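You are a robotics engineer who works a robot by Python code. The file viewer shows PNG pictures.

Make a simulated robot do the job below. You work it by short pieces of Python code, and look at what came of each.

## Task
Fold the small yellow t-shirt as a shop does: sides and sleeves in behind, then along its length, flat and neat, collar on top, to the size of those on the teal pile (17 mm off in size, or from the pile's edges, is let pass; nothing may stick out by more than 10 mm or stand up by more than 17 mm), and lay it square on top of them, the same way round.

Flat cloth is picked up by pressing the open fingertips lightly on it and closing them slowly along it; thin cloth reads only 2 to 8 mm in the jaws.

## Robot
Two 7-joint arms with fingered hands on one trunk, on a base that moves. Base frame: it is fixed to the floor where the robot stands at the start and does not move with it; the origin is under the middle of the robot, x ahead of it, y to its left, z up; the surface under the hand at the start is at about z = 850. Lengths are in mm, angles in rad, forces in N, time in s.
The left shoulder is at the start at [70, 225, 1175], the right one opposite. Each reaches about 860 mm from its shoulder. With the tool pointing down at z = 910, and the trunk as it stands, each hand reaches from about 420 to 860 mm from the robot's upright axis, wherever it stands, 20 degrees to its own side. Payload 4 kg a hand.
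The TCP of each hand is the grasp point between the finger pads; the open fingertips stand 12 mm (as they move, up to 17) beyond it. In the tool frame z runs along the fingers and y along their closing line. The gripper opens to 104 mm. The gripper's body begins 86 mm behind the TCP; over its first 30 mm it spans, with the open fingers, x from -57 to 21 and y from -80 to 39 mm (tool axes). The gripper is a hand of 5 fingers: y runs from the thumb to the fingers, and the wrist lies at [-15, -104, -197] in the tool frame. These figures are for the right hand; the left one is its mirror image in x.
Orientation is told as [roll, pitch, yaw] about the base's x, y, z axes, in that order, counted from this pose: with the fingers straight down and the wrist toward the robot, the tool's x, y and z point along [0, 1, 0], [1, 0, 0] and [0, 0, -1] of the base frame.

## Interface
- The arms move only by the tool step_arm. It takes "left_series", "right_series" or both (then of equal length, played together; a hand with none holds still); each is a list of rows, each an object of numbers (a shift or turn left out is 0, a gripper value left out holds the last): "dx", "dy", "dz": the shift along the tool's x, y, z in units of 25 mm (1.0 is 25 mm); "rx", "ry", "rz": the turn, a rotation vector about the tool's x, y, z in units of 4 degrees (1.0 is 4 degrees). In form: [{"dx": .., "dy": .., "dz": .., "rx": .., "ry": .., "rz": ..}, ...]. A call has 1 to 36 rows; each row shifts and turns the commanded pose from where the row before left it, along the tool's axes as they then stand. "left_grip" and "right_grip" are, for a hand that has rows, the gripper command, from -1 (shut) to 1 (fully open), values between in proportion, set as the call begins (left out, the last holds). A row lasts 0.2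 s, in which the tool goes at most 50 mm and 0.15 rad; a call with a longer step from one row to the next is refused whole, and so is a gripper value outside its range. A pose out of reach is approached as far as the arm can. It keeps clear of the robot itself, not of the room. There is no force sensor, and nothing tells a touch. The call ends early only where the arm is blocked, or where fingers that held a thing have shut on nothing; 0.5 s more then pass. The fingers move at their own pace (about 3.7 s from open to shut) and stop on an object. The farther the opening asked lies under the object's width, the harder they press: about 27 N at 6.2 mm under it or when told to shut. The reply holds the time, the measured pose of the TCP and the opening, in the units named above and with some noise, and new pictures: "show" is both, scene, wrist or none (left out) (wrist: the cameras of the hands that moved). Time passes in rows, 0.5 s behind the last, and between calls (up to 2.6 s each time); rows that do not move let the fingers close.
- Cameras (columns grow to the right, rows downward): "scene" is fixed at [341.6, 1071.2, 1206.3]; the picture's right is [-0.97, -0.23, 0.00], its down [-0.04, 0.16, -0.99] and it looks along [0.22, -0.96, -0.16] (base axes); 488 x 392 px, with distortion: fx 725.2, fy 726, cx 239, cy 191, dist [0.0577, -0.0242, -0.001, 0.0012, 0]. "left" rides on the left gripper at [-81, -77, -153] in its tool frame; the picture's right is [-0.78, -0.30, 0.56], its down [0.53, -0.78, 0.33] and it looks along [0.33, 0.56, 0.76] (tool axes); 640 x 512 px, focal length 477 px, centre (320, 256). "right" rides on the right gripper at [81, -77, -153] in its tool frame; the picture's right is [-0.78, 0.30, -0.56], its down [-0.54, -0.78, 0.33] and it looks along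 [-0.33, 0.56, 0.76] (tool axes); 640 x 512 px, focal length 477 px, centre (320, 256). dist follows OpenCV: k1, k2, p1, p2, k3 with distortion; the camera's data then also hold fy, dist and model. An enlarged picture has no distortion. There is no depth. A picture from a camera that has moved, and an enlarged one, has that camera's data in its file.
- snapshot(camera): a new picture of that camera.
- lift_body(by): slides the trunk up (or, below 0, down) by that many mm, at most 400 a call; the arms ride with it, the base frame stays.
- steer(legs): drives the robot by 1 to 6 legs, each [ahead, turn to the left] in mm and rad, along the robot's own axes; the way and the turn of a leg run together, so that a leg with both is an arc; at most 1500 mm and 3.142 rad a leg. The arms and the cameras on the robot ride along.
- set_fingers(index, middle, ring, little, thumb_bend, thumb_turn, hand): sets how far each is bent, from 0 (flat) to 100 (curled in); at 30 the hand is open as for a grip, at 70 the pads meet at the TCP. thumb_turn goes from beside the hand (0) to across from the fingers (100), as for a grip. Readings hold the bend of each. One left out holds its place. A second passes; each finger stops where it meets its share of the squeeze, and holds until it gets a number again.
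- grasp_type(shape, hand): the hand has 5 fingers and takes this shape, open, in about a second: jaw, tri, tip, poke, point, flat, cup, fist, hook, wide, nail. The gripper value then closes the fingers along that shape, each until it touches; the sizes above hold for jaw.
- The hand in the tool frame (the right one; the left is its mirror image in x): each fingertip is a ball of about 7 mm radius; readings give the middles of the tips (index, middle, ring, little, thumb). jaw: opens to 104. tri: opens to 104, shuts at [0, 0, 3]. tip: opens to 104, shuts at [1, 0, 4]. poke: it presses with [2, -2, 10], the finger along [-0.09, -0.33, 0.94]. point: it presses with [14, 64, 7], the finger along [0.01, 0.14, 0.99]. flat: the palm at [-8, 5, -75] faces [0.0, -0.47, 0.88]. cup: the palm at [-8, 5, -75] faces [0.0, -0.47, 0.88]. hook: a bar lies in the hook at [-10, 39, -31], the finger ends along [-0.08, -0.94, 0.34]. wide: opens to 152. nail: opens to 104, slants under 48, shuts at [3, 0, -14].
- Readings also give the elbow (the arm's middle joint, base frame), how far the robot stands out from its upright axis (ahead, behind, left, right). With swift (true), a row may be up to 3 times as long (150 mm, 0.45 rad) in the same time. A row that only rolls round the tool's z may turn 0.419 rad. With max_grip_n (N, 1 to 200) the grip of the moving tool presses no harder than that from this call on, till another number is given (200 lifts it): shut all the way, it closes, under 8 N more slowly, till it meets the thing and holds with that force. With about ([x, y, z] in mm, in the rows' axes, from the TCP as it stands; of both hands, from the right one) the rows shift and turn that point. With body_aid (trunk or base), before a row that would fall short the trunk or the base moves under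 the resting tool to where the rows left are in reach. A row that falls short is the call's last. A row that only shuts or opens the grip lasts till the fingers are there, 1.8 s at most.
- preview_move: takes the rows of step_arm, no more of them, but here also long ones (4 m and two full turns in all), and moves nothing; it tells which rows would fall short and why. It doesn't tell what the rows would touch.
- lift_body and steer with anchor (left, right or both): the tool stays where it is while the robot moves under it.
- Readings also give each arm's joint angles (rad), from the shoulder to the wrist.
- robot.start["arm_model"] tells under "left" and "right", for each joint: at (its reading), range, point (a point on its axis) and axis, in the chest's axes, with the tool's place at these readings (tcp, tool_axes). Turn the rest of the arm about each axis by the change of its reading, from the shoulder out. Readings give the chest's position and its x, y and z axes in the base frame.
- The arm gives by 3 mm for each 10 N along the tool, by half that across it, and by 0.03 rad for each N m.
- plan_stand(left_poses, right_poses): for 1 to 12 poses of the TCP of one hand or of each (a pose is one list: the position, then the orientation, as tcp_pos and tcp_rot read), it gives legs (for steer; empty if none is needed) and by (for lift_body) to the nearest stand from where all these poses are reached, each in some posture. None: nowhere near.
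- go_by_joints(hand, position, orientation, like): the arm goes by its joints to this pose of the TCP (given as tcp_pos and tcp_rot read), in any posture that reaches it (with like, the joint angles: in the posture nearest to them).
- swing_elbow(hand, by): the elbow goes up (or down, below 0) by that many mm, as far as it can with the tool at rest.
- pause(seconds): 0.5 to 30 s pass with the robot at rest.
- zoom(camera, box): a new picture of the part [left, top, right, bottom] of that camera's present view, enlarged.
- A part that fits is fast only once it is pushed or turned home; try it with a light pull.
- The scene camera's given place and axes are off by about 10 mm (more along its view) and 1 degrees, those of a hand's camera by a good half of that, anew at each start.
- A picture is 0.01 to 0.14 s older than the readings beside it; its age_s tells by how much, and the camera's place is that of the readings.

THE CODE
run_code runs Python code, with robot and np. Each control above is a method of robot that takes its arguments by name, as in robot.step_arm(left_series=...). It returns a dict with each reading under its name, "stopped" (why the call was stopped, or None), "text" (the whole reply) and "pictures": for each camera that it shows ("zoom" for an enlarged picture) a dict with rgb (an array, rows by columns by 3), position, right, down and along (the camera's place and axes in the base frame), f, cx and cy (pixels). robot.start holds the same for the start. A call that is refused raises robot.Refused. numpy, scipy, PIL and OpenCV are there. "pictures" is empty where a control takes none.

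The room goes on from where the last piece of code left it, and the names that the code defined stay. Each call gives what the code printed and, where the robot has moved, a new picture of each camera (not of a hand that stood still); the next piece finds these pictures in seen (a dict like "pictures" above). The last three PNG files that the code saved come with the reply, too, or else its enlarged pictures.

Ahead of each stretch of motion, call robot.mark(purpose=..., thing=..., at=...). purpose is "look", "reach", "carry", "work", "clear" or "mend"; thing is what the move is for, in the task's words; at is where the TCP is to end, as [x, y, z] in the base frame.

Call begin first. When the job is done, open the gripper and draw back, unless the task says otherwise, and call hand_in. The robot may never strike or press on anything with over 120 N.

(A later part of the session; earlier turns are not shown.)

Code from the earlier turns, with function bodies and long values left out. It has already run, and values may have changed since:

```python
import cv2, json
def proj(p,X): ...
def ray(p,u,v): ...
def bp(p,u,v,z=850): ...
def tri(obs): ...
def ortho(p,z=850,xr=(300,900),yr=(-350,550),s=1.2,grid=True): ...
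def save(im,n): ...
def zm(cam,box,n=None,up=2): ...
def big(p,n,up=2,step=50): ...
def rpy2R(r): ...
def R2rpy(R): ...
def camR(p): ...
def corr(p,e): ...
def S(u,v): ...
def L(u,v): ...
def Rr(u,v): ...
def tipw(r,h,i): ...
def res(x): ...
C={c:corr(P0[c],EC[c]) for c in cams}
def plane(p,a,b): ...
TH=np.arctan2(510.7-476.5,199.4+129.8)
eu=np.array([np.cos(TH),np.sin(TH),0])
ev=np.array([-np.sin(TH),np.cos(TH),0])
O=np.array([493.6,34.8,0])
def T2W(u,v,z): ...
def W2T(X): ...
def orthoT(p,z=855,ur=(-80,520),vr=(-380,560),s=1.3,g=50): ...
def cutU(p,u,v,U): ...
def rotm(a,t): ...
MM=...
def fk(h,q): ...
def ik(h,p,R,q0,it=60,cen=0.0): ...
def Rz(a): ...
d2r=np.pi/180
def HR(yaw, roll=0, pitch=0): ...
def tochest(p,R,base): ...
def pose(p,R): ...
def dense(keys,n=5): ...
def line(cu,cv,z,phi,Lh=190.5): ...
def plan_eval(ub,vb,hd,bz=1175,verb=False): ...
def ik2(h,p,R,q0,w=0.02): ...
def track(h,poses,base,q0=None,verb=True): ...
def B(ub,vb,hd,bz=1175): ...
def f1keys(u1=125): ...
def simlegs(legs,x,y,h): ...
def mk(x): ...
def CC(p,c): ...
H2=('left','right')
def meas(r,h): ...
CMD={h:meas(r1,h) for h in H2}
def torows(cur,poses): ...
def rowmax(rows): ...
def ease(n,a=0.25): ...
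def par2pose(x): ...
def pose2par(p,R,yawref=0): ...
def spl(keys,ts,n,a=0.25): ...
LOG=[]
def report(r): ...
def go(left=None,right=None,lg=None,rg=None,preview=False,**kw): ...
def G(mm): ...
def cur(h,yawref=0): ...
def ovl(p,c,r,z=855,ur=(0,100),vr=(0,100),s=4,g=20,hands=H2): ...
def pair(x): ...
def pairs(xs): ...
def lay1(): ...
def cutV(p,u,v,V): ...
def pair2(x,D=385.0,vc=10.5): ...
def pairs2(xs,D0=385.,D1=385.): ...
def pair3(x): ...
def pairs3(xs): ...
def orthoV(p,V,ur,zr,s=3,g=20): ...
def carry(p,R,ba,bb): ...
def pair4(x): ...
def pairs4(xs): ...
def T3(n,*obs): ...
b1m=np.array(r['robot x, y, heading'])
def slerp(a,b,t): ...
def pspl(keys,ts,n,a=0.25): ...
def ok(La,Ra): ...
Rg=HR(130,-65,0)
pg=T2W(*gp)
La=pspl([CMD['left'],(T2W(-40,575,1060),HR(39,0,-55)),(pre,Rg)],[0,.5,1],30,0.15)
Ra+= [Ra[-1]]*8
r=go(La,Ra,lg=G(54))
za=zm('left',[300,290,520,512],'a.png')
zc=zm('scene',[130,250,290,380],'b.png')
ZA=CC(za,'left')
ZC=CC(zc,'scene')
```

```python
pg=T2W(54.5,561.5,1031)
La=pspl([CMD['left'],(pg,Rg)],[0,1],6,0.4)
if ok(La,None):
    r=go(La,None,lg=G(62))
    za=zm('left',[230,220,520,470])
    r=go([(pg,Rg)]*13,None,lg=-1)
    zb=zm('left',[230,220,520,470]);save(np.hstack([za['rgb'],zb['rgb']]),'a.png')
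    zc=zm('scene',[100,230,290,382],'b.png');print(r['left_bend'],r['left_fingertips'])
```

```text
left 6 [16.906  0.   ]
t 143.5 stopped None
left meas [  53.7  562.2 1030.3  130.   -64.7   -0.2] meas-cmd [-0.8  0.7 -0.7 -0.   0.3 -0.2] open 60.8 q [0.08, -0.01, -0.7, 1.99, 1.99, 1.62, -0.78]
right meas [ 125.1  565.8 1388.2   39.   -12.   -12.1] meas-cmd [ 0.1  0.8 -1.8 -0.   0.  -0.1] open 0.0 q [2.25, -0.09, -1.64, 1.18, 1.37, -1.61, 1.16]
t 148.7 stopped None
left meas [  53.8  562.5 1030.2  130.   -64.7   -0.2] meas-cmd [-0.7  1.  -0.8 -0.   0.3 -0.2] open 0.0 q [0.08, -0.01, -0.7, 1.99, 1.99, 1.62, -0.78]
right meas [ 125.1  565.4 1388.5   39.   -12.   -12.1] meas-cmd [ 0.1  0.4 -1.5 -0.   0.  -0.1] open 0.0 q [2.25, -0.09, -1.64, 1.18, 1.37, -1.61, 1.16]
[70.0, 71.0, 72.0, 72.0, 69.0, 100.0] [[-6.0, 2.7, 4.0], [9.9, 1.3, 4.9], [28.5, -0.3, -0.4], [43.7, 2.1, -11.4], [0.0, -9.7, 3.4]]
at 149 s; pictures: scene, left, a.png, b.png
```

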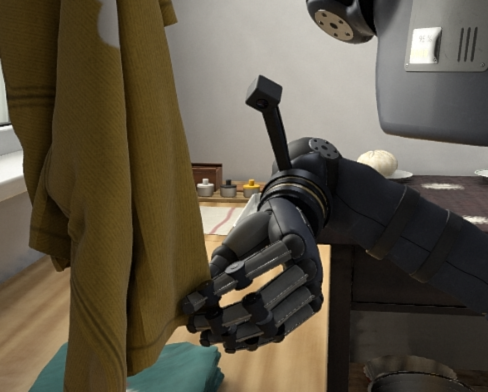

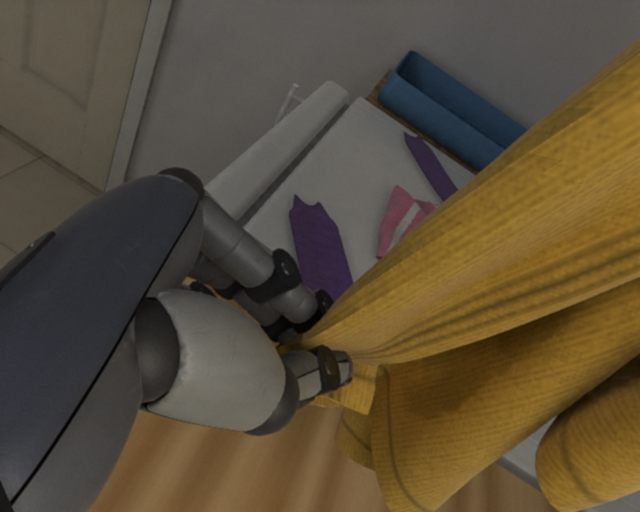

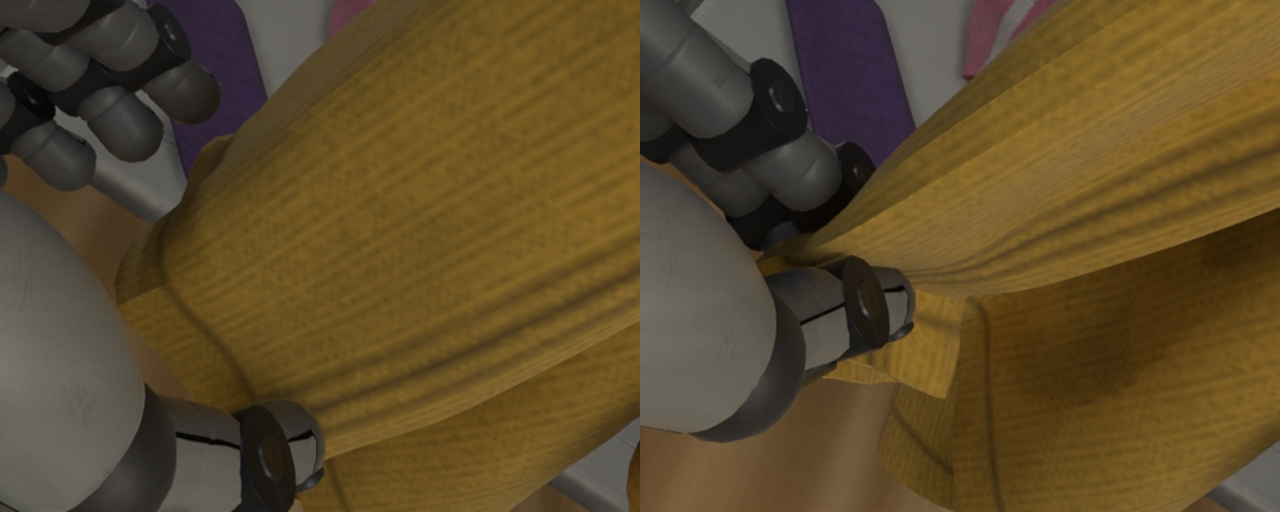

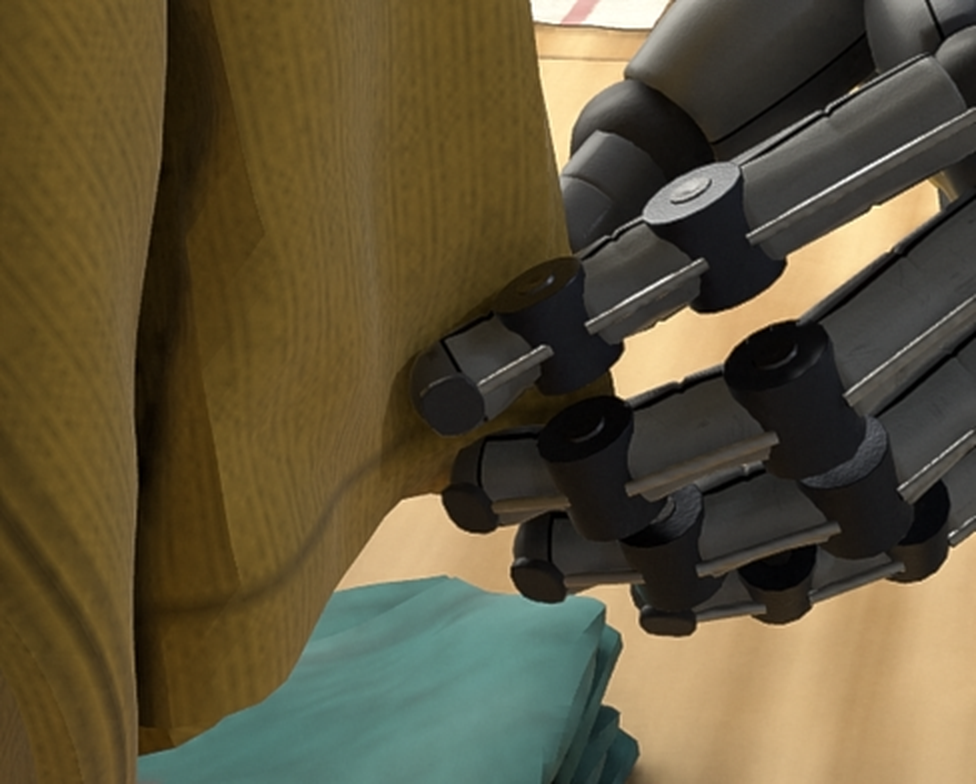

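```python
import inspect
print(CMD)
print(cur('left',130),cur('right',39))
```

```text
{'left': (array([ 489.78728755,  598.92583988, 1031.        ]), array([[-0.29394079, -0.71850369,  0.63035805],
       [-0.30365278,  0.69552315,  0.65118548],
       [-0.90630779,  0.        , -0.42261826]])), 'right': (array([ 559.54823251,  609.69201649, 1390.        ]), array([[-0.66021928,  0.69248628,  0.29081481],
       [ 0.72301579,  0.69082232, -0.00356247],
       [-0.20336832,  0.20791169, -0.95677273]]))}
[  54.5  561.5 1031.   130.   -65.     0. ] [ 125.  565. 1390.   39.  -12.  -12.]
at 149 s; pictures: none, as the robot has not moved
```

```python
ps=robot.snapshot(camera='scene')['pictures']['scene'];pl=robot.snapshot(camera='left')['pictures']['left'];pr=robot.snapshot(camera='right')['pictures']['right']
save(cv2.resize(ps['rgb'],None,fx=2,fy=2,interpolation=cv2.INTER_CUBIC),'s.png');save(pl['rgb'],'l.png');save(pr['rgb'],'r.png')
r=LOG[-1];print(r['text'])
print(O,eu,ev,TH)
print(W2T(C['scene']['position']))
```

```text
t: 148.7
left_tcp_pos: [489.0, 599.8, 1030.2]
left_tcp_rot: [-1.129, -0.003, 2.372]
left_opening: 0.0
left_shape: jaw
left_bend: [70.0, 71.0, 72.0, 72.0, 69.0, 100.0]
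left_fingertips: [[-6.0, 2.7, 4.0], [9.9, 1.3, 4.9], [28.5, -0.3, -0.4], [43.7, 2.1, -11.4], [0.0, -9.7, 3.4]]
left_joint angles: [0.082, -0.01, -0.696, 1.993, 1.988, 1.618, -0.785]
left_elbow: [153.0, 376.0, 971.9]
right_tcp_pos: [559.6, 610.1, 1388.5]
right_tcp_rot: [-0.209, -0.211, 0.784]
right_opening: 0.0
right_shape: jaw
right_bend: [68.0, 71.0, 72.0, 72.0, 70.0, 100.0]
right_fingertips: [[6.3, 6.1, 4.6], [-12.9, 1.1, 5.0], [-28.1, -0.3, 0.9], [-43.1, 2.4, -12.0], [-0.3, -6.9, 3.9]]
right_joint angles: [2.25, -0.093, -1.637, 1.182, 1.37, -1.613, 1.161]
right_elbow: [574.0, 253.0, 1504.0]
left joints allow a turn about the tool's z of: [2.967, -0.175]
trunk travel left (down, up): [-795.0, 145.0]
robot x, y, heading: [219.3, 151.3, 0.779]
stands out: [600.0, 270.0, 310.0, 310.0]
chest position: [220.2, 148.9, 1299.6]
chest axes: [[0.7114, 0.7028, -0.0002], [-0.7028, 0.7114, -0.0001], [0.0001, 0.0002, 1.0]]
[493.6  34.8   0. ] [0.99464691 0.10333209 0.        ] [-0.10333209  0.99464691  0.        ] 0.10351686871864688
[ -41.78992558 1056.48826939 1206.50408397]
at 149 s; pictures: s.png, l.png, r.png
```

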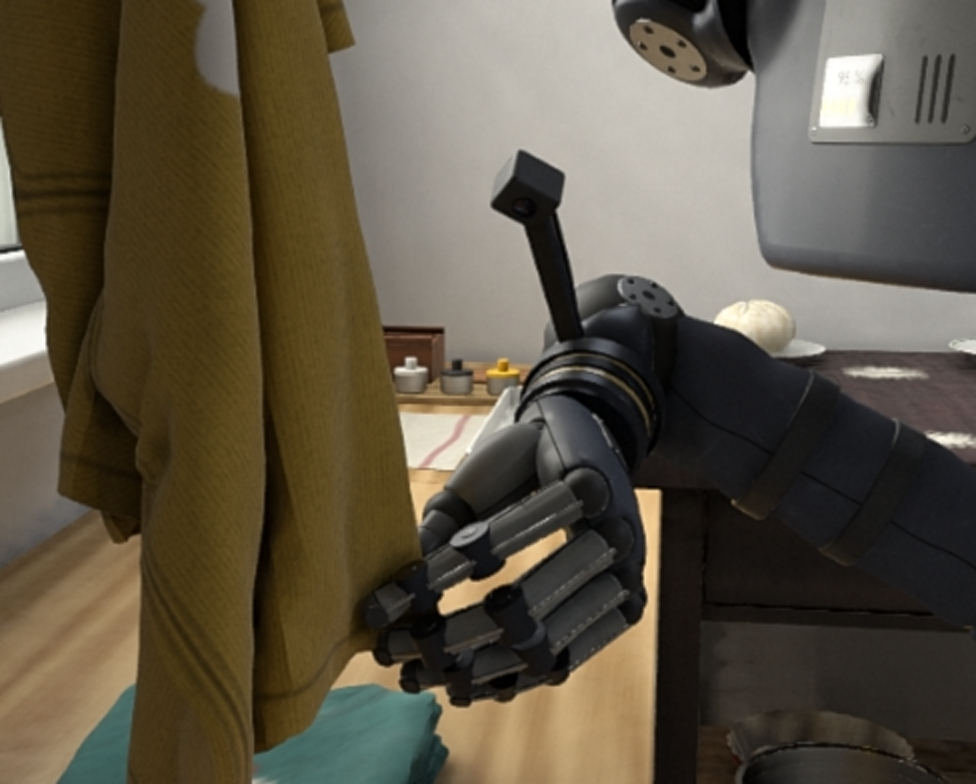

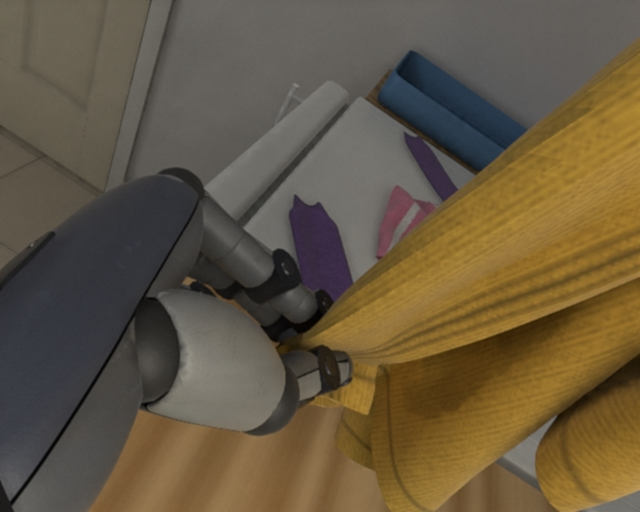

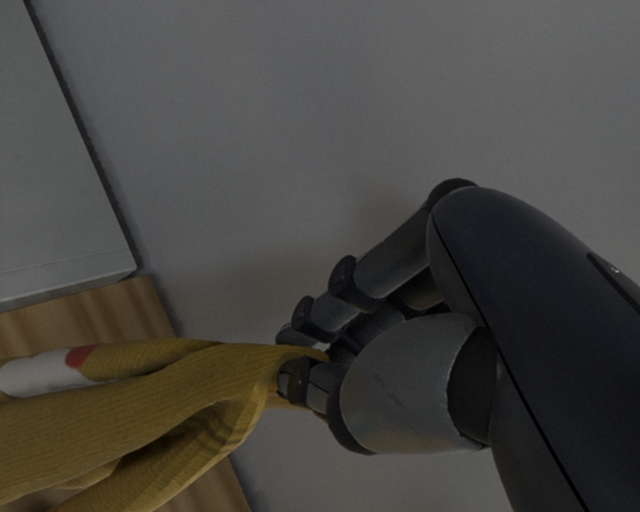

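```python
for r in LOG[-8:]:
    print(r['t'],np.round(r['left_joint angles'],2),np.round(r['right_joint angles'],2),np.round(r['chest position']),r['robot x, y, heading'])
print([ (np.round(x,2)) for x in MM['left']['range']] if 'range' in MM['left'] else MM['left'].keys())
bT=W2T([b1m[0],b1m[1],0]);hd=(b1m[2]-TH)/d2r;print(bT,hd)
def rel(f,l,z,yaw,roll,pitch,b=None):
    c,s=np.cos(hd*d2r),np.sin(hd*d2r)
    return par2pose([bT[0]+c*f-s*l,bT[1]+s*f+c*l,z,hd+yaw,roll,pitch])
def unrel(p):
    d=W2T(p)-bT;c,s=np.cos(hd*d2r),np.sin(hd*d2r);return np.array([c*d[0]+s*d[1],-s*d[0]+c*d[1],d[2]])
print(unrel(CMD['left'][0]),unrel(CMD['right'][0]),np.linalg.norm(CMD['left'][0]-CMD['right'][0]))
r=LOG[-1];qL=np.array(r['left_joint angles']);qR=np.array(r['right_joint angles']);base=(b1m[0],b1m[1],b1m[2],1299.6)
kL=[CMD['left'],rel(530,120,1160,10,0,-58),rel(540,100,1270,0,15,-35)]
La=pspl(kL,[0,0.6,1],18)
def rightfrom(La,d1,D0,D1,R1,a=0.25):
    d0=CMD['right'][0]-CMD['left'][0];d0=d0/np.linalg.norm(d0);e=ease(len(La),a);ax=np.cross(d0,d1);an=np.arctan2(np.linalg.norm(ax),d0@d1);ax/=np.linalg.norm(ax)
    return [(L[0]+(D0+(D1-D0)*s)*(rotm(ax,an*s)@d0),slerp(CMD['right'][1],R1,s)) for L,s in zip(La,e)]
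d1=Rz(b1m[2])@np.array([0,-1.,0])
Ra=rightfrom(La,d1,366,366,rel(0,0,0,0,-12,-20)[1])
track('left',La,base,qL);track('right',Ra,base,qR)
print(ok(La,Ra))
```

```text
117.8 [ 1.33  0.67 -1.23  1.49  1.96 -1.5  -1.18] [ 1.39  0.2  -2.06  2.11  0.89 -1.93  2.5 ] [ 220.  149. 1299.] [219.3, 151.3, 0.779]
119.0 [ 1.33  0.67 -1.23  1.49  1.96 -1.5  -1.18] [ 1.36  0.18 -2.07  2.04  0.87 -1.91  2.48] [ 220.  149. 1299.] [219.3, 151.3, 0.777]
123.4 [ 1.33  0.67 -1.23  1.49  1.96 -1.5  -1.18] [ 1.36  0.19 -2.07  2.04  0.87 -1.91  2.48] [ 220.  149. 1299.] [219.3, 151.3, 0.779]
126.9 [ 1.24  0.82 -1.18  1.47  2.07 -1.45 -1.27] [ 1.99  0.25 -1.92  2.12  1.3  -1.7   2.09] [ 220.  149. 1300.] [219.3, 151.3, 0.779]
131.6 [ 0.91  1.29 -1.05  1.76  2.33 -1.08 -1.33] [ 2.35  0.2  -1.58  1.69  1.48 -1.72  1.36] [ 220.  149. 1299.] [219.3, 151.3, 0.777]
141.8 [-0.04 -0.01 -0.76  2.18  1.87  1.67 -0.87] [ 2.25 -0.09 -1.64  1.18  1.37 -1.61  1.16] [ 220.  149. 1300.] [219.3, 151.3, 0.779]
143.5 [ 0.08 -0.01 -0.7   1.99  1.99  1.62 -0.78] [ 2.25 -0.09 -1.64  1.18  1.37 -1.61  1.16] [ 220.  149. 1300.] [219.3, 151.3, 0.779]
148.7 [ 0.08 -0.01 -0.7   1.99  1.99  1.62 -0.78] [ 2.25 -0.09 -1.64  1.18  1.37 -1.61  1.16] [ 220.  149. 1300.] [219.3, 151.3, 0.779]
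dict_keys(['at', 'rg', 'pt', 'ax', 'tcp', 'R'])
[-260.79345927  144.22035779    0.        ] 38.70233255470285
[ 506.97086662  128.50216208 1031.        ] [ 564.17787627   87.15173226 1390.        ] 365.8736120574972
left [  55.  562. 1032.] err 0.0 0.000 margin 0.38 [ 0.08 -0.02 -0.7   1.99  1.97  1.61 -0.8 ] elbow [-303.  374.  972.]
left [  56.  563. 1037.] err 0.0 0.000 margin 0.39 [ 0.08 -0.01 -0.71  2.    1.96  1.6  -0.85] elbow [-304.  377.  972.]
left [  57.  564. 1045.] err 0.0 0.000 margin 0.41 [ 0.09  0.01 -0.72  2.01  1.94  1.58 -0.94] elbow [-307.  384.  972.]
left [  59.  565. 1056.] err 0.0 0.000 margin 0.44 [ 0.1   0.04 -0.73  2.03  1.92  1.55 -1.06] elbow [-310.  394.  973.]
left [  62.  567. 1071.] err 0.0 0.000 margin 0.45 [ 0.12  0.09 -0.75  2.06  1.91  1.51 -1.22] elbow [-314.  409.  974.]
left [  64.  568. 1086.] err 0.0 0.000 margin 0.42 [ 0.15  0.14 -0.77  2.1   1.93  1.46 -1.39] elbow [-318.  427.  976.]
left [  67.  569. 1102.] err 0.0 0.000 margin 0.37 [ 0.18  0.19 -0.79  2.14  1.97  1.43 -1.56] elbow [-321.  448.  981.]
left [  70.  569. 1119.] err 0.0 0.000 margin 0.32 [ 0.23  0.25 -0.81  2.19  2.03  1.4  -1.73] elbow [-323.  471.  988.]
left [  73.  569. 1136.] err 0.0 0.000 margin 0.28 [ 0.29  0.32 -0.83  2.24  2.12  1.37 -1.91] elbow [-322.  497.  998.]
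left [  77.  569. 1154.] err 0.0 0.000 margin 0.23 [ 0.36  0.38 -0.85  2.29  2.24  1.36 -2.09] elbow [-320.  525. 1012.]
left [  80.  569. 1172.] err 0.0 0.000 margin 0.19 [ 0.39  0.33 -0.78  2.32  2.35  1.37 -2.3 ] elbow [-301.  518. 1011.]
left [  83.  568. 1191.] err 0.1 0.000 margin 0.18 [ 0.42  0.2  -0.7   2.33  2.44  1.43 -2.52] elbow [-266.  496. 1008.]
left [  87.  566. 1211.] err 0.1 0.000 margin 0.18 [ 0.53  0.15 -0.68  2.33  2.53  1.58 -2.63] elbow [-229.  504. 1025.]
left [  91.  564. 1232.] err 0.1 0.000 margin 0.21 [ 0.64  0.08 -0.65  2.3   2.6   1.72 -2.74] elbow [-192.  507. 1045.]
left [  94.  563. 1248.] err 0.1 0.001 margin 0.19 [ 0.73  0.03 -0.63  2.27  2.64  1.82 -2.81] elbow [-165.  509. 1065.]
left [  96.  561. 1260.] err 0.1 0.001 margin 0.12 [ 0.79  0.   -0.61  2.24  2.66  1.88 -2.86] elbow [-147.  509. 1080.]
left [  98.  560. 1268.] err 0.1 0.001 margin 0.08 [ 0.83 -0.02 -0.6   2.21  2.67  1.92 -2.88] elbow [-137.  509. 1090.]
left [  98.  560. 1270.] err 0.1 0.001 margin 0.07 [ 0.85 -0.02 -0.59  2.21  2.68  1.93 -2.89] elbow [-134.  510. 1093.]
right [ 128.  562. 1391.] err 0.0 0.000 margin 0.32 [ 2.31 -0.08 -1.72  1.2   1.46 -1.55  1.17] elbow [  96.  200. 1519.]
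right [ 137.  552. 1394.] err 0.0 0.000 margin 0.36 [ 2.33 -0.04 -1.74  1.24  1.47 -1.54  1.17] elbow [ 102.  189. 1524.]
right [ 151.  536. 1397.] err 0.0 0.000 margin 0.42 [ 2.36  0.02 -1.77  1.3   1.49 -1.51  1.17] elbow [ 110.  170. 1531.]
right [ 170.  514. 1401.] err 0.0 0.000 margin 0.50 [ 2.39  0.1  -1.81  1.39  1.51 -1.48  1.17] elbow [ 121.  144. 1539.]
right [ 194.  486. 1402.] err 0.0 0.000 margin 0.55 [ 2.41  0.21 -1.83  1.48  1.5  -1.46  1.17] elbow [ 137.  113. 1540.]
right [ 217.  458. 1400.] err 0.0 0.000 margin 0.55 [ 2.41  0.31 -1.83  1.57  1.46 -1.45  1.16] elbow [ 155.   83. 1536.]
right [ 238.  430. 1395.] err 0.0 0.000 margin 0.56 [ 2.41  0.41 -1.84  1.66  1.42 -1.44  1.15] elbow [ 171.   54. 1527.]
right [ 257.  405. 1387.] err 0.0 0.000 margin 0.56 [ 2.41  0.51 -1.84  1.74  1.38 -1.43  1.14] elbow [ 184.   27. 1516.]
right [ 274.  380. 1377.] err 0.0 0.000 margin 0.57 [ 2.4   0.6  -1.85  1.81  1.34 -1.42  1.13] elbow [ 194.    0. 1504.]
right [ 289.  358. 1364.] err 0.0 0.000 margin 0.58 [ 2.39  0.69 -1.87  1.88  1.3  -1.4   1.12] elbow [ 202.  -24. 1490.]
right [ 301.  338. 1349.] err 0.0 0.000 margin 0.57 [ 2.38  0.77 -1.89  1.94  1.25 -1.38  1.12] elbow [ 207.  -46. 1477.]
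right [ 311.  320. 1334.] err 0.0 0.000 margin 0.51 [ 2.37  0.85 -1.91  2.    1.2  -1.36  1.12] elbow [ 211.  -66. 1463.]
right [ 319.  304. 1317.] err 0.0 0.000 margin 0.45 [ 2.36  0.91 -1.94  2.06  1.15 -1.34  1.13] elbow [ 213.  -84. 1449.]
right [ 324.  291. 1300.] err 0.0 0.000 margin 0.40 [ 2.35  0.97 -1.96  2.11  1.1  -1.32  1.14] elbow [ 215.  -99. 1435.]
right [ 326.  282. 1287.] err 0.0 0.000 margin 0.36 [ 2.33  1.01 -1.97  2.15  1.05 -1.31  1.16] elbow [ 216. -108. 1425.]
right [ 327.  278. 1278.] err 0.0 0.000 margin 0.34 [ 2.31  1.03 -1.98  2.18  1.02 -1.31  1.17] elbow [ 216. -113. 1419.]
right [ 327.  275. 1272.] err 0.0 0.000 margin 0.32 [ 2.3   1.05 -1.98  2.19  1.   -1.31  1.18] elbow [ 217. -116. 1414.]
right [ 327.  274. 1270.] err 0.0 0.000 margin 0.32 [ 2.29  1.05 -1.98  2.2   0.99 -1.31  1.18] elbow [ 217. -117. 1412.]
left 18 [21.189  0.185]
TOO LONG
False
at 149 s; pictures: none, as the robot has not moved
```

```python
print(np.round(MM['left']['rg'],2))
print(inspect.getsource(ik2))
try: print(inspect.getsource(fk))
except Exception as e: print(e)
La=pspl(kL,[0,0.6,1],24);Ra=rightfrom(La,d1,366,366,rel(0,0,0,0,-12,-20)[1])
pv=robot.preview_move(left_series=torows(CMD['left'],La),right_series=torows(CMD['right'],Ra));print(pv)
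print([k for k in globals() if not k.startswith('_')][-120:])
```

```text
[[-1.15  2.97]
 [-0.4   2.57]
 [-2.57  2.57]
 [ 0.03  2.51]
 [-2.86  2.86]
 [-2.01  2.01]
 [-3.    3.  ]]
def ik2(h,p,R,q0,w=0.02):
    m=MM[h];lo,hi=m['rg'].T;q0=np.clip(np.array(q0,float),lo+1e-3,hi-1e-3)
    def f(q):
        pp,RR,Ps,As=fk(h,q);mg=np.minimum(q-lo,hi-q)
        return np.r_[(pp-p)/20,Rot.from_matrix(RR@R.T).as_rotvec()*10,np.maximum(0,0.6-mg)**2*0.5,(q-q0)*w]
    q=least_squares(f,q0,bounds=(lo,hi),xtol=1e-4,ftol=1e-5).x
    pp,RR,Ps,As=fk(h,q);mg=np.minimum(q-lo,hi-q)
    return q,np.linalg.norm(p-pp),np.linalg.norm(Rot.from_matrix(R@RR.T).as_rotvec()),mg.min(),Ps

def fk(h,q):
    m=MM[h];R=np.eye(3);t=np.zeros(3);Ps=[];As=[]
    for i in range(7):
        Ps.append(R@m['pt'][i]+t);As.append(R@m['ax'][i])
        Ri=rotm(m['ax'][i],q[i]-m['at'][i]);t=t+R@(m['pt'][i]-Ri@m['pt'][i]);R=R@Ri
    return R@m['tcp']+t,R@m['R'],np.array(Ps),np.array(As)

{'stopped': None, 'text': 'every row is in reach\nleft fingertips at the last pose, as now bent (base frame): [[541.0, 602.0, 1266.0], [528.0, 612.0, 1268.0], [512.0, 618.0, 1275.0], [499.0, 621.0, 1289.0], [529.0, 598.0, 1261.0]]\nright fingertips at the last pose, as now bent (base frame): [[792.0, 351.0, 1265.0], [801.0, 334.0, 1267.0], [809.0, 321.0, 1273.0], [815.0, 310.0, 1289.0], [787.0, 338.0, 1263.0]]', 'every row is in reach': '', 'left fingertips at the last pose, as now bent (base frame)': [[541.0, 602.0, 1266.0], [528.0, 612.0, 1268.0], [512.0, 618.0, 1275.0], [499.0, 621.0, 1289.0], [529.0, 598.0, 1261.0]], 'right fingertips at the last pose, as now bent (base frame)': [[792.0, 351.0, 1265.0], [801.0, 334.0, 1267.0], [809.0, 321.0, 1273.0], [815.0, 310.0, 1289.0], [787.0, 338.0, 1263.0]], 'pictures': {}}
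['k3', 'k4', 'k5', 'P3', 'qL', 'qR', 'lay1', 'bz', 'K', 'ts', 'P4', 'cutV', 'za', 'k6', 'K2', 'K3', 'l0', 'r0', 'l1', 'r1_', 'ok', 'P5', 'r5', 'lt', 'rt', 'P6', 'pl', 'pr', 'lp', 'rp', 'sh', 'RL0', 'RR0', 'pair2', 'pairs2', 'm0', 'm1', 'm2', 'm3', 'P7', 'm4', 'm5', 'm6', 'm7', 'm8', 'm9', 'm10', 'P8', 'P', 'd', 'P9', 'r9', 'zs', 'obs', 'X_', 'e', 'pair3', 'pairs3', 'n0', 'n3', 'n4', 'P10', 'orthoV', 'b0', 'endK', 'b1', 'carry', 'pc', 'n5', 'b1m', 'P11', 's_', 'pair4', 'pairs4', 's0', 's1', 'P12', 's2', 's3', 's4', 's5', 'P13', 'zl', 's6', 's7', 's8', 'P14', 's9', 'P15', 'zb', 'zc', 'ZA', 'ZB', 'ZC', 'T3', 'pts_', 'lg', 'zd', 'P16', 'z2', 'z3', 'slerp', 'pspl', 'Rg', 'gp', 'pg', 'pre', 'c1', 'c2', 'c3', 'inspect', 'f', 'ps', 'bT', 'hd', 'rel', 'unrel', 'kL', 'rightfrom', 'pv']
at 149 s; pictures: scene
```

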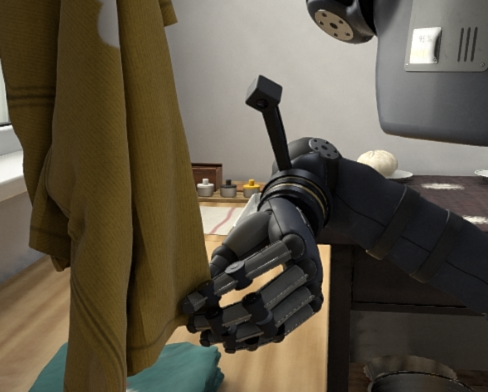

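```python
for nm in ('pre','c1','c2','c3'):
    x=globals()[nm]
    try: print(nm,pose2par(*x,60).round(1), unrel(x[0]).round())
    except Exception as e: print(nm,x)
def fkW(h,q,base):
    p,R,Ps,As=fk(h,q);Q=Rz(base[2]);o=np.array([base[0],base[1],base[3]]);return Q@p+o,Q@R,Ps@Q.T+o,As@Q.T
qh=np.array([1.33,.67,-1.23,1.49,1.96,-1.5,-1.18])
for tgt in [rel(540,100,1270,0,15,-35),rel(560,110,1270,0,10,-45),rel(560,150,1270,0,18,-22)]:
    qg,_=track('left',[tgt]*4,base,qh,verb=False);print(qg.round(2),_[-1])
    for s in np.linspace(0,1,9):
        q=qL+(qg-qL)*s;p,R,Ps,As=fkW('left',q,base);x=pose2par(p,R,60)
        print('  ',round(s,2),unrel(p).round(),(x[3:]-[hd,0,0]).round(),'elb',unrel(Ps[3]).round())
```

```text
pre [ 447.10703304  561.13952147 1055.3570957 ]
c1 [  41.59891812  552.83610828 1011.32967005]
c2 [  39.15901089  554.18095728 1015.07805693]
c3 [  43.07899563  554.98227082 1027.46970868]
[ 2.34  0.4  -2.09  2.21  0.84 -1.54  1.86] (np.float64(0.01890871545304137), np.float64(8.529564452904132e-05), np.float64(0.30742864594921304))
   0.0 [ 508.  132. 1031.] [ 91. -65.  -0.] elb [112. 209. 972.]
   0.12 [ 542.   24. 1241.] [  69. -107.   -4.] elb [200. 223. 996.]
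   0.25 [ 449.  -94. 1383.] [  44. -132.  -25.] elb [ 277.  238. 1042.]
   0.38 [ 313. -186. 1398.] [   8. -123.  -52.] elb [ 338.  254. 1108.]
   0.5 [ 229. -226. 1310.] [-54. -69. -52.] elb [ 378.  270. 1188.]
   0.62 [ 242. -206. 1193.] [-72. -38. -25.] elb [ 394.  286. 1274.]
   0.75 [ 338. -133. 1126.] [-57. -15.  -5.] elb [ 385.  303. 1361.]
   0.88 [ 460.  -24. 1153.] [-29.   7.  -9.] elb [ 353.  320. 1441.]
   1.0 [ 540.  100. 1270.] [  0.  15. -35.] elb [ 300.  338. 1508.]
[ 2.22  0.5  -2.11  2.26  0.51 -1.59  1.93] (np.float64(0.03191548022931078), np.float64(0.00010502389729313916), np.float64(0.25427244353045797))
   0.0 [ 508.  132. 1031.] [ 91. -65.  -0.] elb [112. 209. 972.]
   0.12 [ 537.   29. 1242.] [  70. -108.   -6.] elb [195. 227. 994.]
   0.25 [ 440.  -89. 1376.] [  46. -133.  -28.] elb [ 269.  246. 1037.]
   0.38 [ 308. -179. 1379.] [  10. -123.  -55.] elb [ 328.  266. 1097.]
   0.5 [ 235. -217. 1283.] [-56. -63. -54.] elb [ 368.  285. 1171.]
   0.62 [ 261. -193. 1167.] [-71. -33. -27.] elb [ 387.  306. 1251.]
   0.75 [ 365. -118. 1109.] [-55. -11. -10.] elb [ 383.  326. 1332.]
   0.88 [ 487.  -10. 1147.] [-28.   8. -18.] elb [ 357.  347. 1408.]
   1.0 [ 560.  110. 1270.] [  0.  10. -45.] elb [ 313.  367. 1472.]
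[ 2.28  0.57 -2.01  2.07  1.01 -1.45  1.48] (np.float64(0.003152001289094337), np.float64(1.5864556680713193e-05), np.float64(0.4394650166085814))
   0.0 [ 508.  132. 1031.] [ 91. -65.  -0.] elb [112. 209. 972.]
   0.12 [ 551.   32. 1223.] [  70. -103.   -6.] elb [198. 231. 995.]
   0.25 [ 483.  -82. 1354.] [  48. -126.  -27.] elb [ 273.  253. 1040.]
   0.38 [ 376. -174. 1376.] [  17. -119.  -52.] elb [ 332.  275. 1104.]
   0.5 [ 309. -216. 1306.] [-44. -67. -56.] elb [ 370.  298. 1182.]
   0.62 [ 323. -194. 1208.] [-67. -35. -32.] elb [ 384.  321. 1265.]
   0.75 [ 403. -114. 1152.] [-57. -15. -10.] elb [ 375.  344. 1347.]
   0.88 [ 501.    8. 1174.] [-30.   6.  -6.] elb [ 343.  367. 1421.]
   1.0 [ 560.  150. 1270.] [  0.  18. -22.] elb [ 293.  389. 1481.]
at 149 s; pictures: none, as the robot has not moved
```

```python
def relb(f,l,z,yaw,roll,pitch): return rel(f,l,z,yaw,roll,pitch)
for (y,ro,pi_) in [(0,15,-35),(15,0,-40),(25,-5,-40),(30,-15,-40),(20,-15,-45),(35,0,-30),(20,0,-55)]:
    k=[CMD['left'],rel(540,100,1270,y,ro,pi_)]
    P=pspl(k,[0,1],12)+[rel(f,100,z,y,ro,pi_) for f,z in [(620,1260),(690,1215),(640,1150),(570,1080),(500,1010),(430,940),(370,875)]]
    q=qL;out=[]
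    for p_ in P:
        q,o=track('left',[p_],base,q,verb=False);out.append((o[0][2],q))
    print((y,ro,pi_),np.round([o[0] for o in out],2),out[11][1].round(2),out[13][1].round(2),out[-1][1].round(2))
```

```text
(0, 15, -35) [0.38 0.38 0.39 0.38 0.33 0.29 0.26 0.25 0.24 0.14 0.09 0.07 0.12 0.14 0.22 0.35 0.37 0.39 0.5 ] [ 0.85 -0.02 -0.59  2.21  2.68  1.93 -2.89] [ 0.84 -0.04 -0.47  1.7   2.72  1.42 -2.79] [-0.23  0.36 -0.97  2.01  1.89  1.25 -1.91]
(15, 0, -40) [0.38 0.38 0.38 0.39 0.34 0.3  0.28 0.26 0.26 0.24 0.19 0.18 0.26 0.27 0.34 0.46 0.39 0.43 0.55] [ 0.74 -0.09 -0.57  2.23  2.51  1.83 -2.75] [ 0.77 -0.08 -0.44  1.72  2.6   1.36 -2.57] [-0.25  0.35 -0.97  1.96  1.78  1.27 -1.6 ]
(25, -5, -40) [0.38 0.37 0.37 0.36 0.35 0.33 0.31 0.29 0.26 0.22 0.19 0.18 0.31 0.34 0.41 0.5  0.44 0.47 0.57] [ 0.73 -0.16 -0.59  2.19  2.36  1.83 -2.69] [ 0.82 -0.06 -0.52  1.67  2.53  1.45 -2.38] [-0.18  0.33 -1.05  1.92  1.8   1.44 -1.51]
(30, -15, -40) [0.38 0.38 0.38 0.38 0.35 0.32 0.29 0.27 0.26 0.26 0.24 0.23 0.32 0.32 0.39 0.47 0.41 0.45 0.59] [ 0.69 -0.14 -0.56  2.24  2.41  1.78 -2.58] [ 0.76 -0.06 -0.47  1.72  2.55  1.38 -2.31] [-0.21  0.36 -1.03  1.93  1.77  1.37 -1.35]
(20, -15, -45) [0.38 0.39 0.4  0.38 0.33 0.28 0.24 0.2  0.18 0.18 0.18 0.18 0.2  0.21 0.29 0.41 0.37 0.44 0.59] [ 0.61 -0.05 -0.52  2.33  2.6   1.62 -2.62] [ 0.65 -0.07 -0.36  1.81  2.65  1.14 -2.51] [-0.38  0.36 -0.83  1.92  1.56  1.03 -1.27]
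(35, 0, -30) [0.37 0.36 0.33 0.3  0.26 0.22 0.17 0.13 0.09 0.07 0.04 0.03 0.14 0.25 0.27 0.3  0.35 0.42 0.48] [ 0.82 -0.34 -0.51  1.97  2.12  1.98 -2.76] [ 0.99 -0.15 -0.54  1.44  2.49  1.72 -2.32] [-0.25  0.08 -0.86  1.91  1.85  1.51 -1.73]
(20, 0, -55) [0.38 0.37 0.37 0.37 0.38 0.38 0.35 0.32 0.3  0.29 0.28 0.28 0.47 0.48 0.56 0.56 0.55 0.55 0.54] [ 0.64  0.   -0.74  2.23  2.26  1.63 -2.58] [ 0.77  0.09 -0.71  1.71  2.38  1.32 -2.21] [-0.17  0.31 -1.08  1.72  1.5   1.47 -1.37]
at 149 s; pictures: none, as the robot has not moved
```

```python
def Bw(u,v,hdg,z): p=T2W(u,v,0);return (p[0],p[1],TH+hdg*d2r,z)
qRh=np.array([2.3,0.6,-2.0,2.1,1.0,-1.4,1.3]);qLp=np.array([-0.2,0.35,-1.0,1.95,1.8,1.3,-1.6])
def mg(h,x,b,q0):
    q,o=track(h,[par2pose(x)]*3,b,q0,verb=False);return (round(o[-1][2],2) if o[-1][0]<1 and o[-1][1]<0.02 else -1),q
for bu,bv in[(-400,60),(-430,60),(-460,60)]:
  for bz in(1200,1300,1400):
    b=Bw(bu,bv,0,bz);s=f'{bu} {bv} z{bz}: '
    for nm,u,z,pit in[('hang',-55,1215,0),('hang',-55,1215,-20),('hang',-55,1215,20),('end',243,871,25),('end',243,871,10),('pinch',220,862,-2),('pinch',75,862,-2),('end1',87,871,-25)]:
        a=mg('left',[u,205,z,0,12,pit],b,qh)[0];a2=mg('left',[u,205,z,0,12,pit],b,qLp)[0];c=mg('right',[u,-180,z,0,-12,pit],b,qRh)[0]
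        s+=f'{nm}{pit}:({a},{a2},{c}) '
    print(s)
```

```text
-400 60 z1200: hang0:(0.19,-1,0.12) hang-20:(-1,-1,-1) hang20:(0.37,-1,0.27) end25:(0.6,-1,0.64) end10:(0.59,-1,0.58) pinch-2:(0.57,0.0,0.57) pinch-2:(0.38,0.03,0.32) end1-25:(0.32,0.29,0.25) 
-400 60 z1300: hang0:(-1,-1,-1) hang-20:(-1,-1,-1) hang20:(0.21,-1,0.15) end25:(0.6,-1,0.65) end10:(0.74,0.0,0.58) pinch-2:(0.78,0.03,0.57) pinch-2:(0.53,0.08,0.53) end1-25:(0.57,0.45,0.52) 
-400 60 z1400: hang0:(-1,-1,-1) hang-20:(-1,-1,-1) hang20:(0.11,-1,0.04) end25:(-1,-1,0.24) end10:(0.6,0.05,0.58) pinch-2:(0.69,0.13,0.57) pinch-2:(0.78,0.16,0.57) end1-25:(0.56,0.56,0.57) 
-430 60 z1200: hang0:(0.25,-1,0.19) hang-20:(0.01,-1,-1) hang20:(0.4,-1,0.31) end25:(0.59,-1,0.71) end10:(0.67,-1,0.58) pinch-2:(0.63,0.0,0.57) pinch-2:(0.48,0.01,0.42) end1-25:(0.4,0.25,0.34) 
-430 60 z1300: hang0:(0.06,-1,-1) hang-20:(-1,-1,-1) hang20:(0.3,-1,0.24) end25:(0.36,-1,0.52) end10:(0.67,0.0,0.58) pinch-2:(0.76,0.04,0.57) pinch-2:(0.57,0.06,0.57) end1-25:(0.65,0.4,0.57) 
-430 60 z1400: hang0:(-1,-1,-1) hang-20:(-1,-1,-1) hang20:(0.2,-1,0.14) end25:(-1,-1,-1) end10:(0.45,0.08,0.58) pinch-2:(0.63,0.15,0.58) pinch-2:(0.82,0.14,0.57) end1-25:(0.55,0.55,0.57) 
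-460 60 z1200: hang0:(0.33,-1,0.26) hang-20:(0.08,-1,0.0) hang20:(0.42,-1,0.35) end25:(0.27,-1,0.45) end10:(0.68,-1,0.59) pinch-2:(0.71,0.0,0.58) pinch-2:(0.53,0.0,0.53) end1-25:(0.49,0.21,0.43) 
-460 60 z1300: hang0:(0.14,-1,0.07) hang-20:(-1,-1,-1) hang20:(0.4,-1,0.34) end25:(-1,-1,-1) end10:(0.57,0.0,0.59) pinch-2:(0.71,0.05,0.58) pinch-2:(0.62,0.05,0.57) end1-25:(0.37,0.37,0.57) 
-460 60 z1400: hang0:(0.06,-1,-1) hang-20:(-1,-1,-1) hang20:(0.3,-1,0.24) end25:(-1,-1,-1) end10:(-1,-1,-1) pinch-2:(0.55,0.21,0.58) pinch-2:(0.81,0.13,0.57) end1-25:(0.54,0.55,0.57)
at 149 s; pictures: none, as the robot has not moved
```

```python
kL=[CMD['left'],rel(540,115,1270,20,0,-55)]
La=pspl(kL,[0,1],24);Ra=rightfrom(La,d1,366,364,rel(0,0,0,0,-12,-20)[1])
print([round(max(L[0][2]-293,R[0][2]-490)) for L,R in zip(La,Ra)])
if ok(La,Ra):
    robot.mark(purpose='mend',thing='yellow t-shirt: spread it between the hands to refold it narrower',at=La[-1][0].tolist())
    r=go(La,Ra)
```

```text
[901, 903, 907, 911, 916, 919, 921, 921, 919, 914, 908, 901, 891, 884, 897, 911, 924, 937, 949, 959, 967, 973, 976, 977]
left 24 [13.425  0.08 ]
right 24 [28.069  0.008]
t 153.8 stopped None
left meas [  89.6  571.3 1268.7   58.7    0.2  -54.9] meas-cmd [ 0.9 -0.3 -1.3 -0.   0.2  0.1] open 0.0 q [0.7, 0.12, -0.77, 2.26, 2.34, 1.7, -2.51]
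right meas [ 315.5  287.5 1268.3   38.9  -12.   -19.5] meas-cmd [-0.8 -0.  -1.7  0.2  0.   0.5] open 0.0 q [2.15, 1.01, -1.82, 2.19, 0.97, -1.4, 1.18]
at 154 s; pictures: scene, right, left
```

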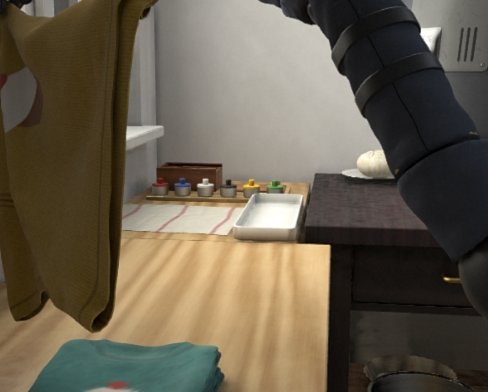

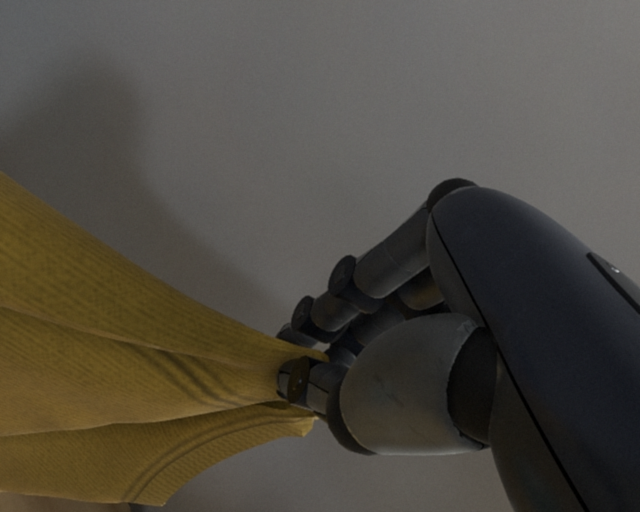

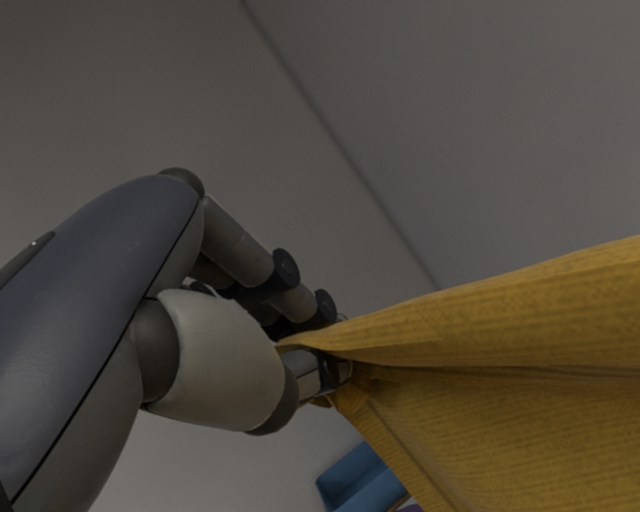

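```python
r=LOG[-1];print(r['t'],r['robot x, y, heading'],cur('left',50),cur('right',39))
s=robot.snapshot(camera='scene');print(s['text'][:300])
for legs in([[-180,-0.675]],[[-175,-0.675]]):
    e_=simlegs(legs,*b1m[:3]);print(legs,W2T([e_[0],e_[1],0]).round(),(e_[2]-TH)/d2r)
save(cv2.resize(s['pictures']['scene']['rgb'],None,fx=2,fy=2,interpolation=cv2.INTER_CUBIC),'s.png')
```

```text
153.8 [219.3, 151.3, 0.779] [  88.71865594  571.61511832 1270.           58.70233255   -0.          -55.        ] [ 316.31854763  287.54771557 1270.           38.70233255  -12.          -20.        ]
taken
[[-180, -0.675]] [-427.   86.    0.] 0.027681383372280457
[[-175, -0.675]] [-423.   87.    0.] 0.027681383372280457
at 154 s; pictures: s.png
```

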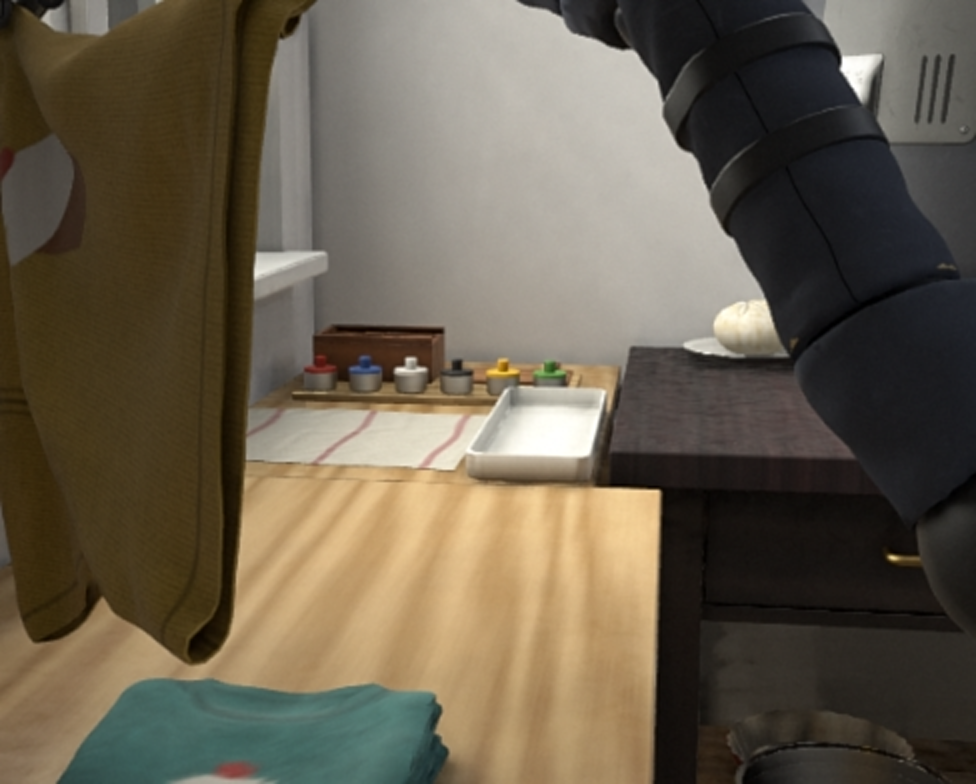

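```python
legs=[[-175,-0.675]];e_=simlegs(legs,*b1m[:3])
robot.mark(purpose='mend',thing='yellow t-shirt: carry it back to the free part of the table',at=carry(*CMD['left'],b1m,e_)[0].tolist())
r=robot.steer(legs=legs);print(r['stopped'],r['robot x, y, heading'],r['t'])
r=robot.pause(seconds=0.5);b2m=list(r['robot x, y, heading']);print(b2m,W2T([b2m[0],b2m[1],0]).round(1),(b2m[2]-TH)/d2r,r['chest position'])
for h in H2: CMD[h]=carry(*CMD[h],b1m,b2m)
LOG.append(r);report(r)
```

```text
None [63.2, 76.3, 0.105] 157.1
[63.2, 76.3, 0.105] [-423.8   85.8    0. ] 0.08497716288536362 [66.2, 75.3, 1299.5]
t 157.7 stopped None
left meas [ 120.9  201.5 1269.    19.2    0.7  -55.1] meas-cmd [ 4.8 -0.1 -1.  -0.9  0.7 -0.1] open 0.0 q [0.7, 0.12, -0.77, 2.26, 2.35, 1.69, -2.51]
right meas [ 120.1 -161.6 1268.2    0.1  -11.9  -19.8] meas-cmd [ 3.6  0.9 -1.8  0.   0.1  0.2] open 0.0 q [2.15, 1.02, -1.82, 2.19, 0.97, -1.4, 1.19]
at 158 s; pictures: scene, right, left
```

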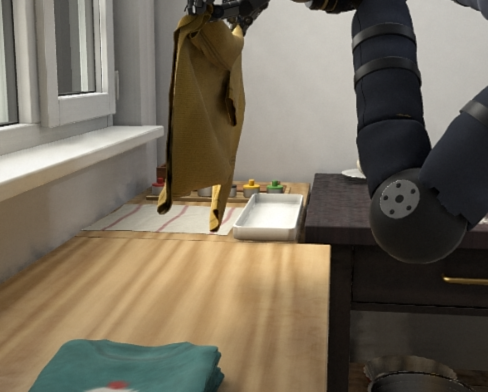

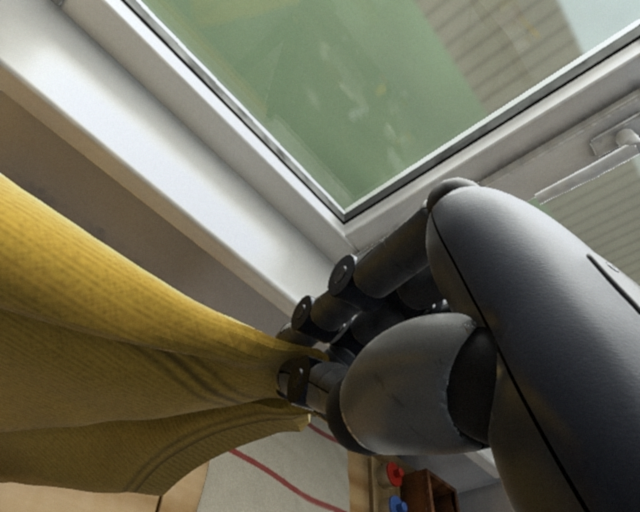

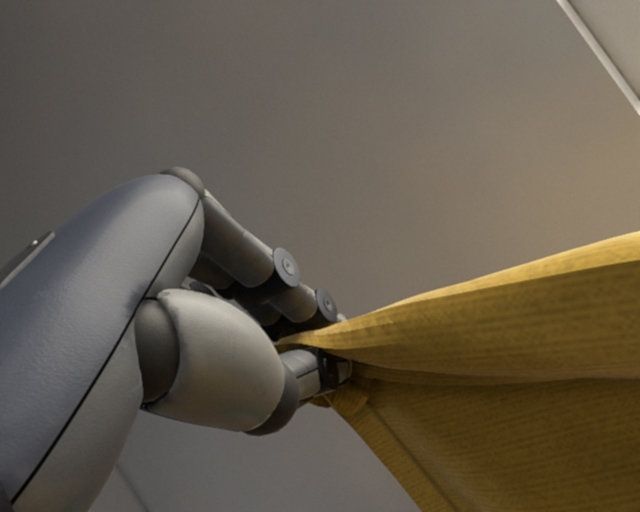

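```python
z_=zm('scene',[110,0,310,250],'z.png')
print(z_['rgb'].shape)
p=CC(z_,'scene')
for h in H2: print(h,proj(p,CMD[h][0])*2)
```

```text
(392, 488, 3)
left [[454.11613303  21.99575803]]
right [[579.42289779  73.9710921 ]]
at 159 s; pictures: z.png
```

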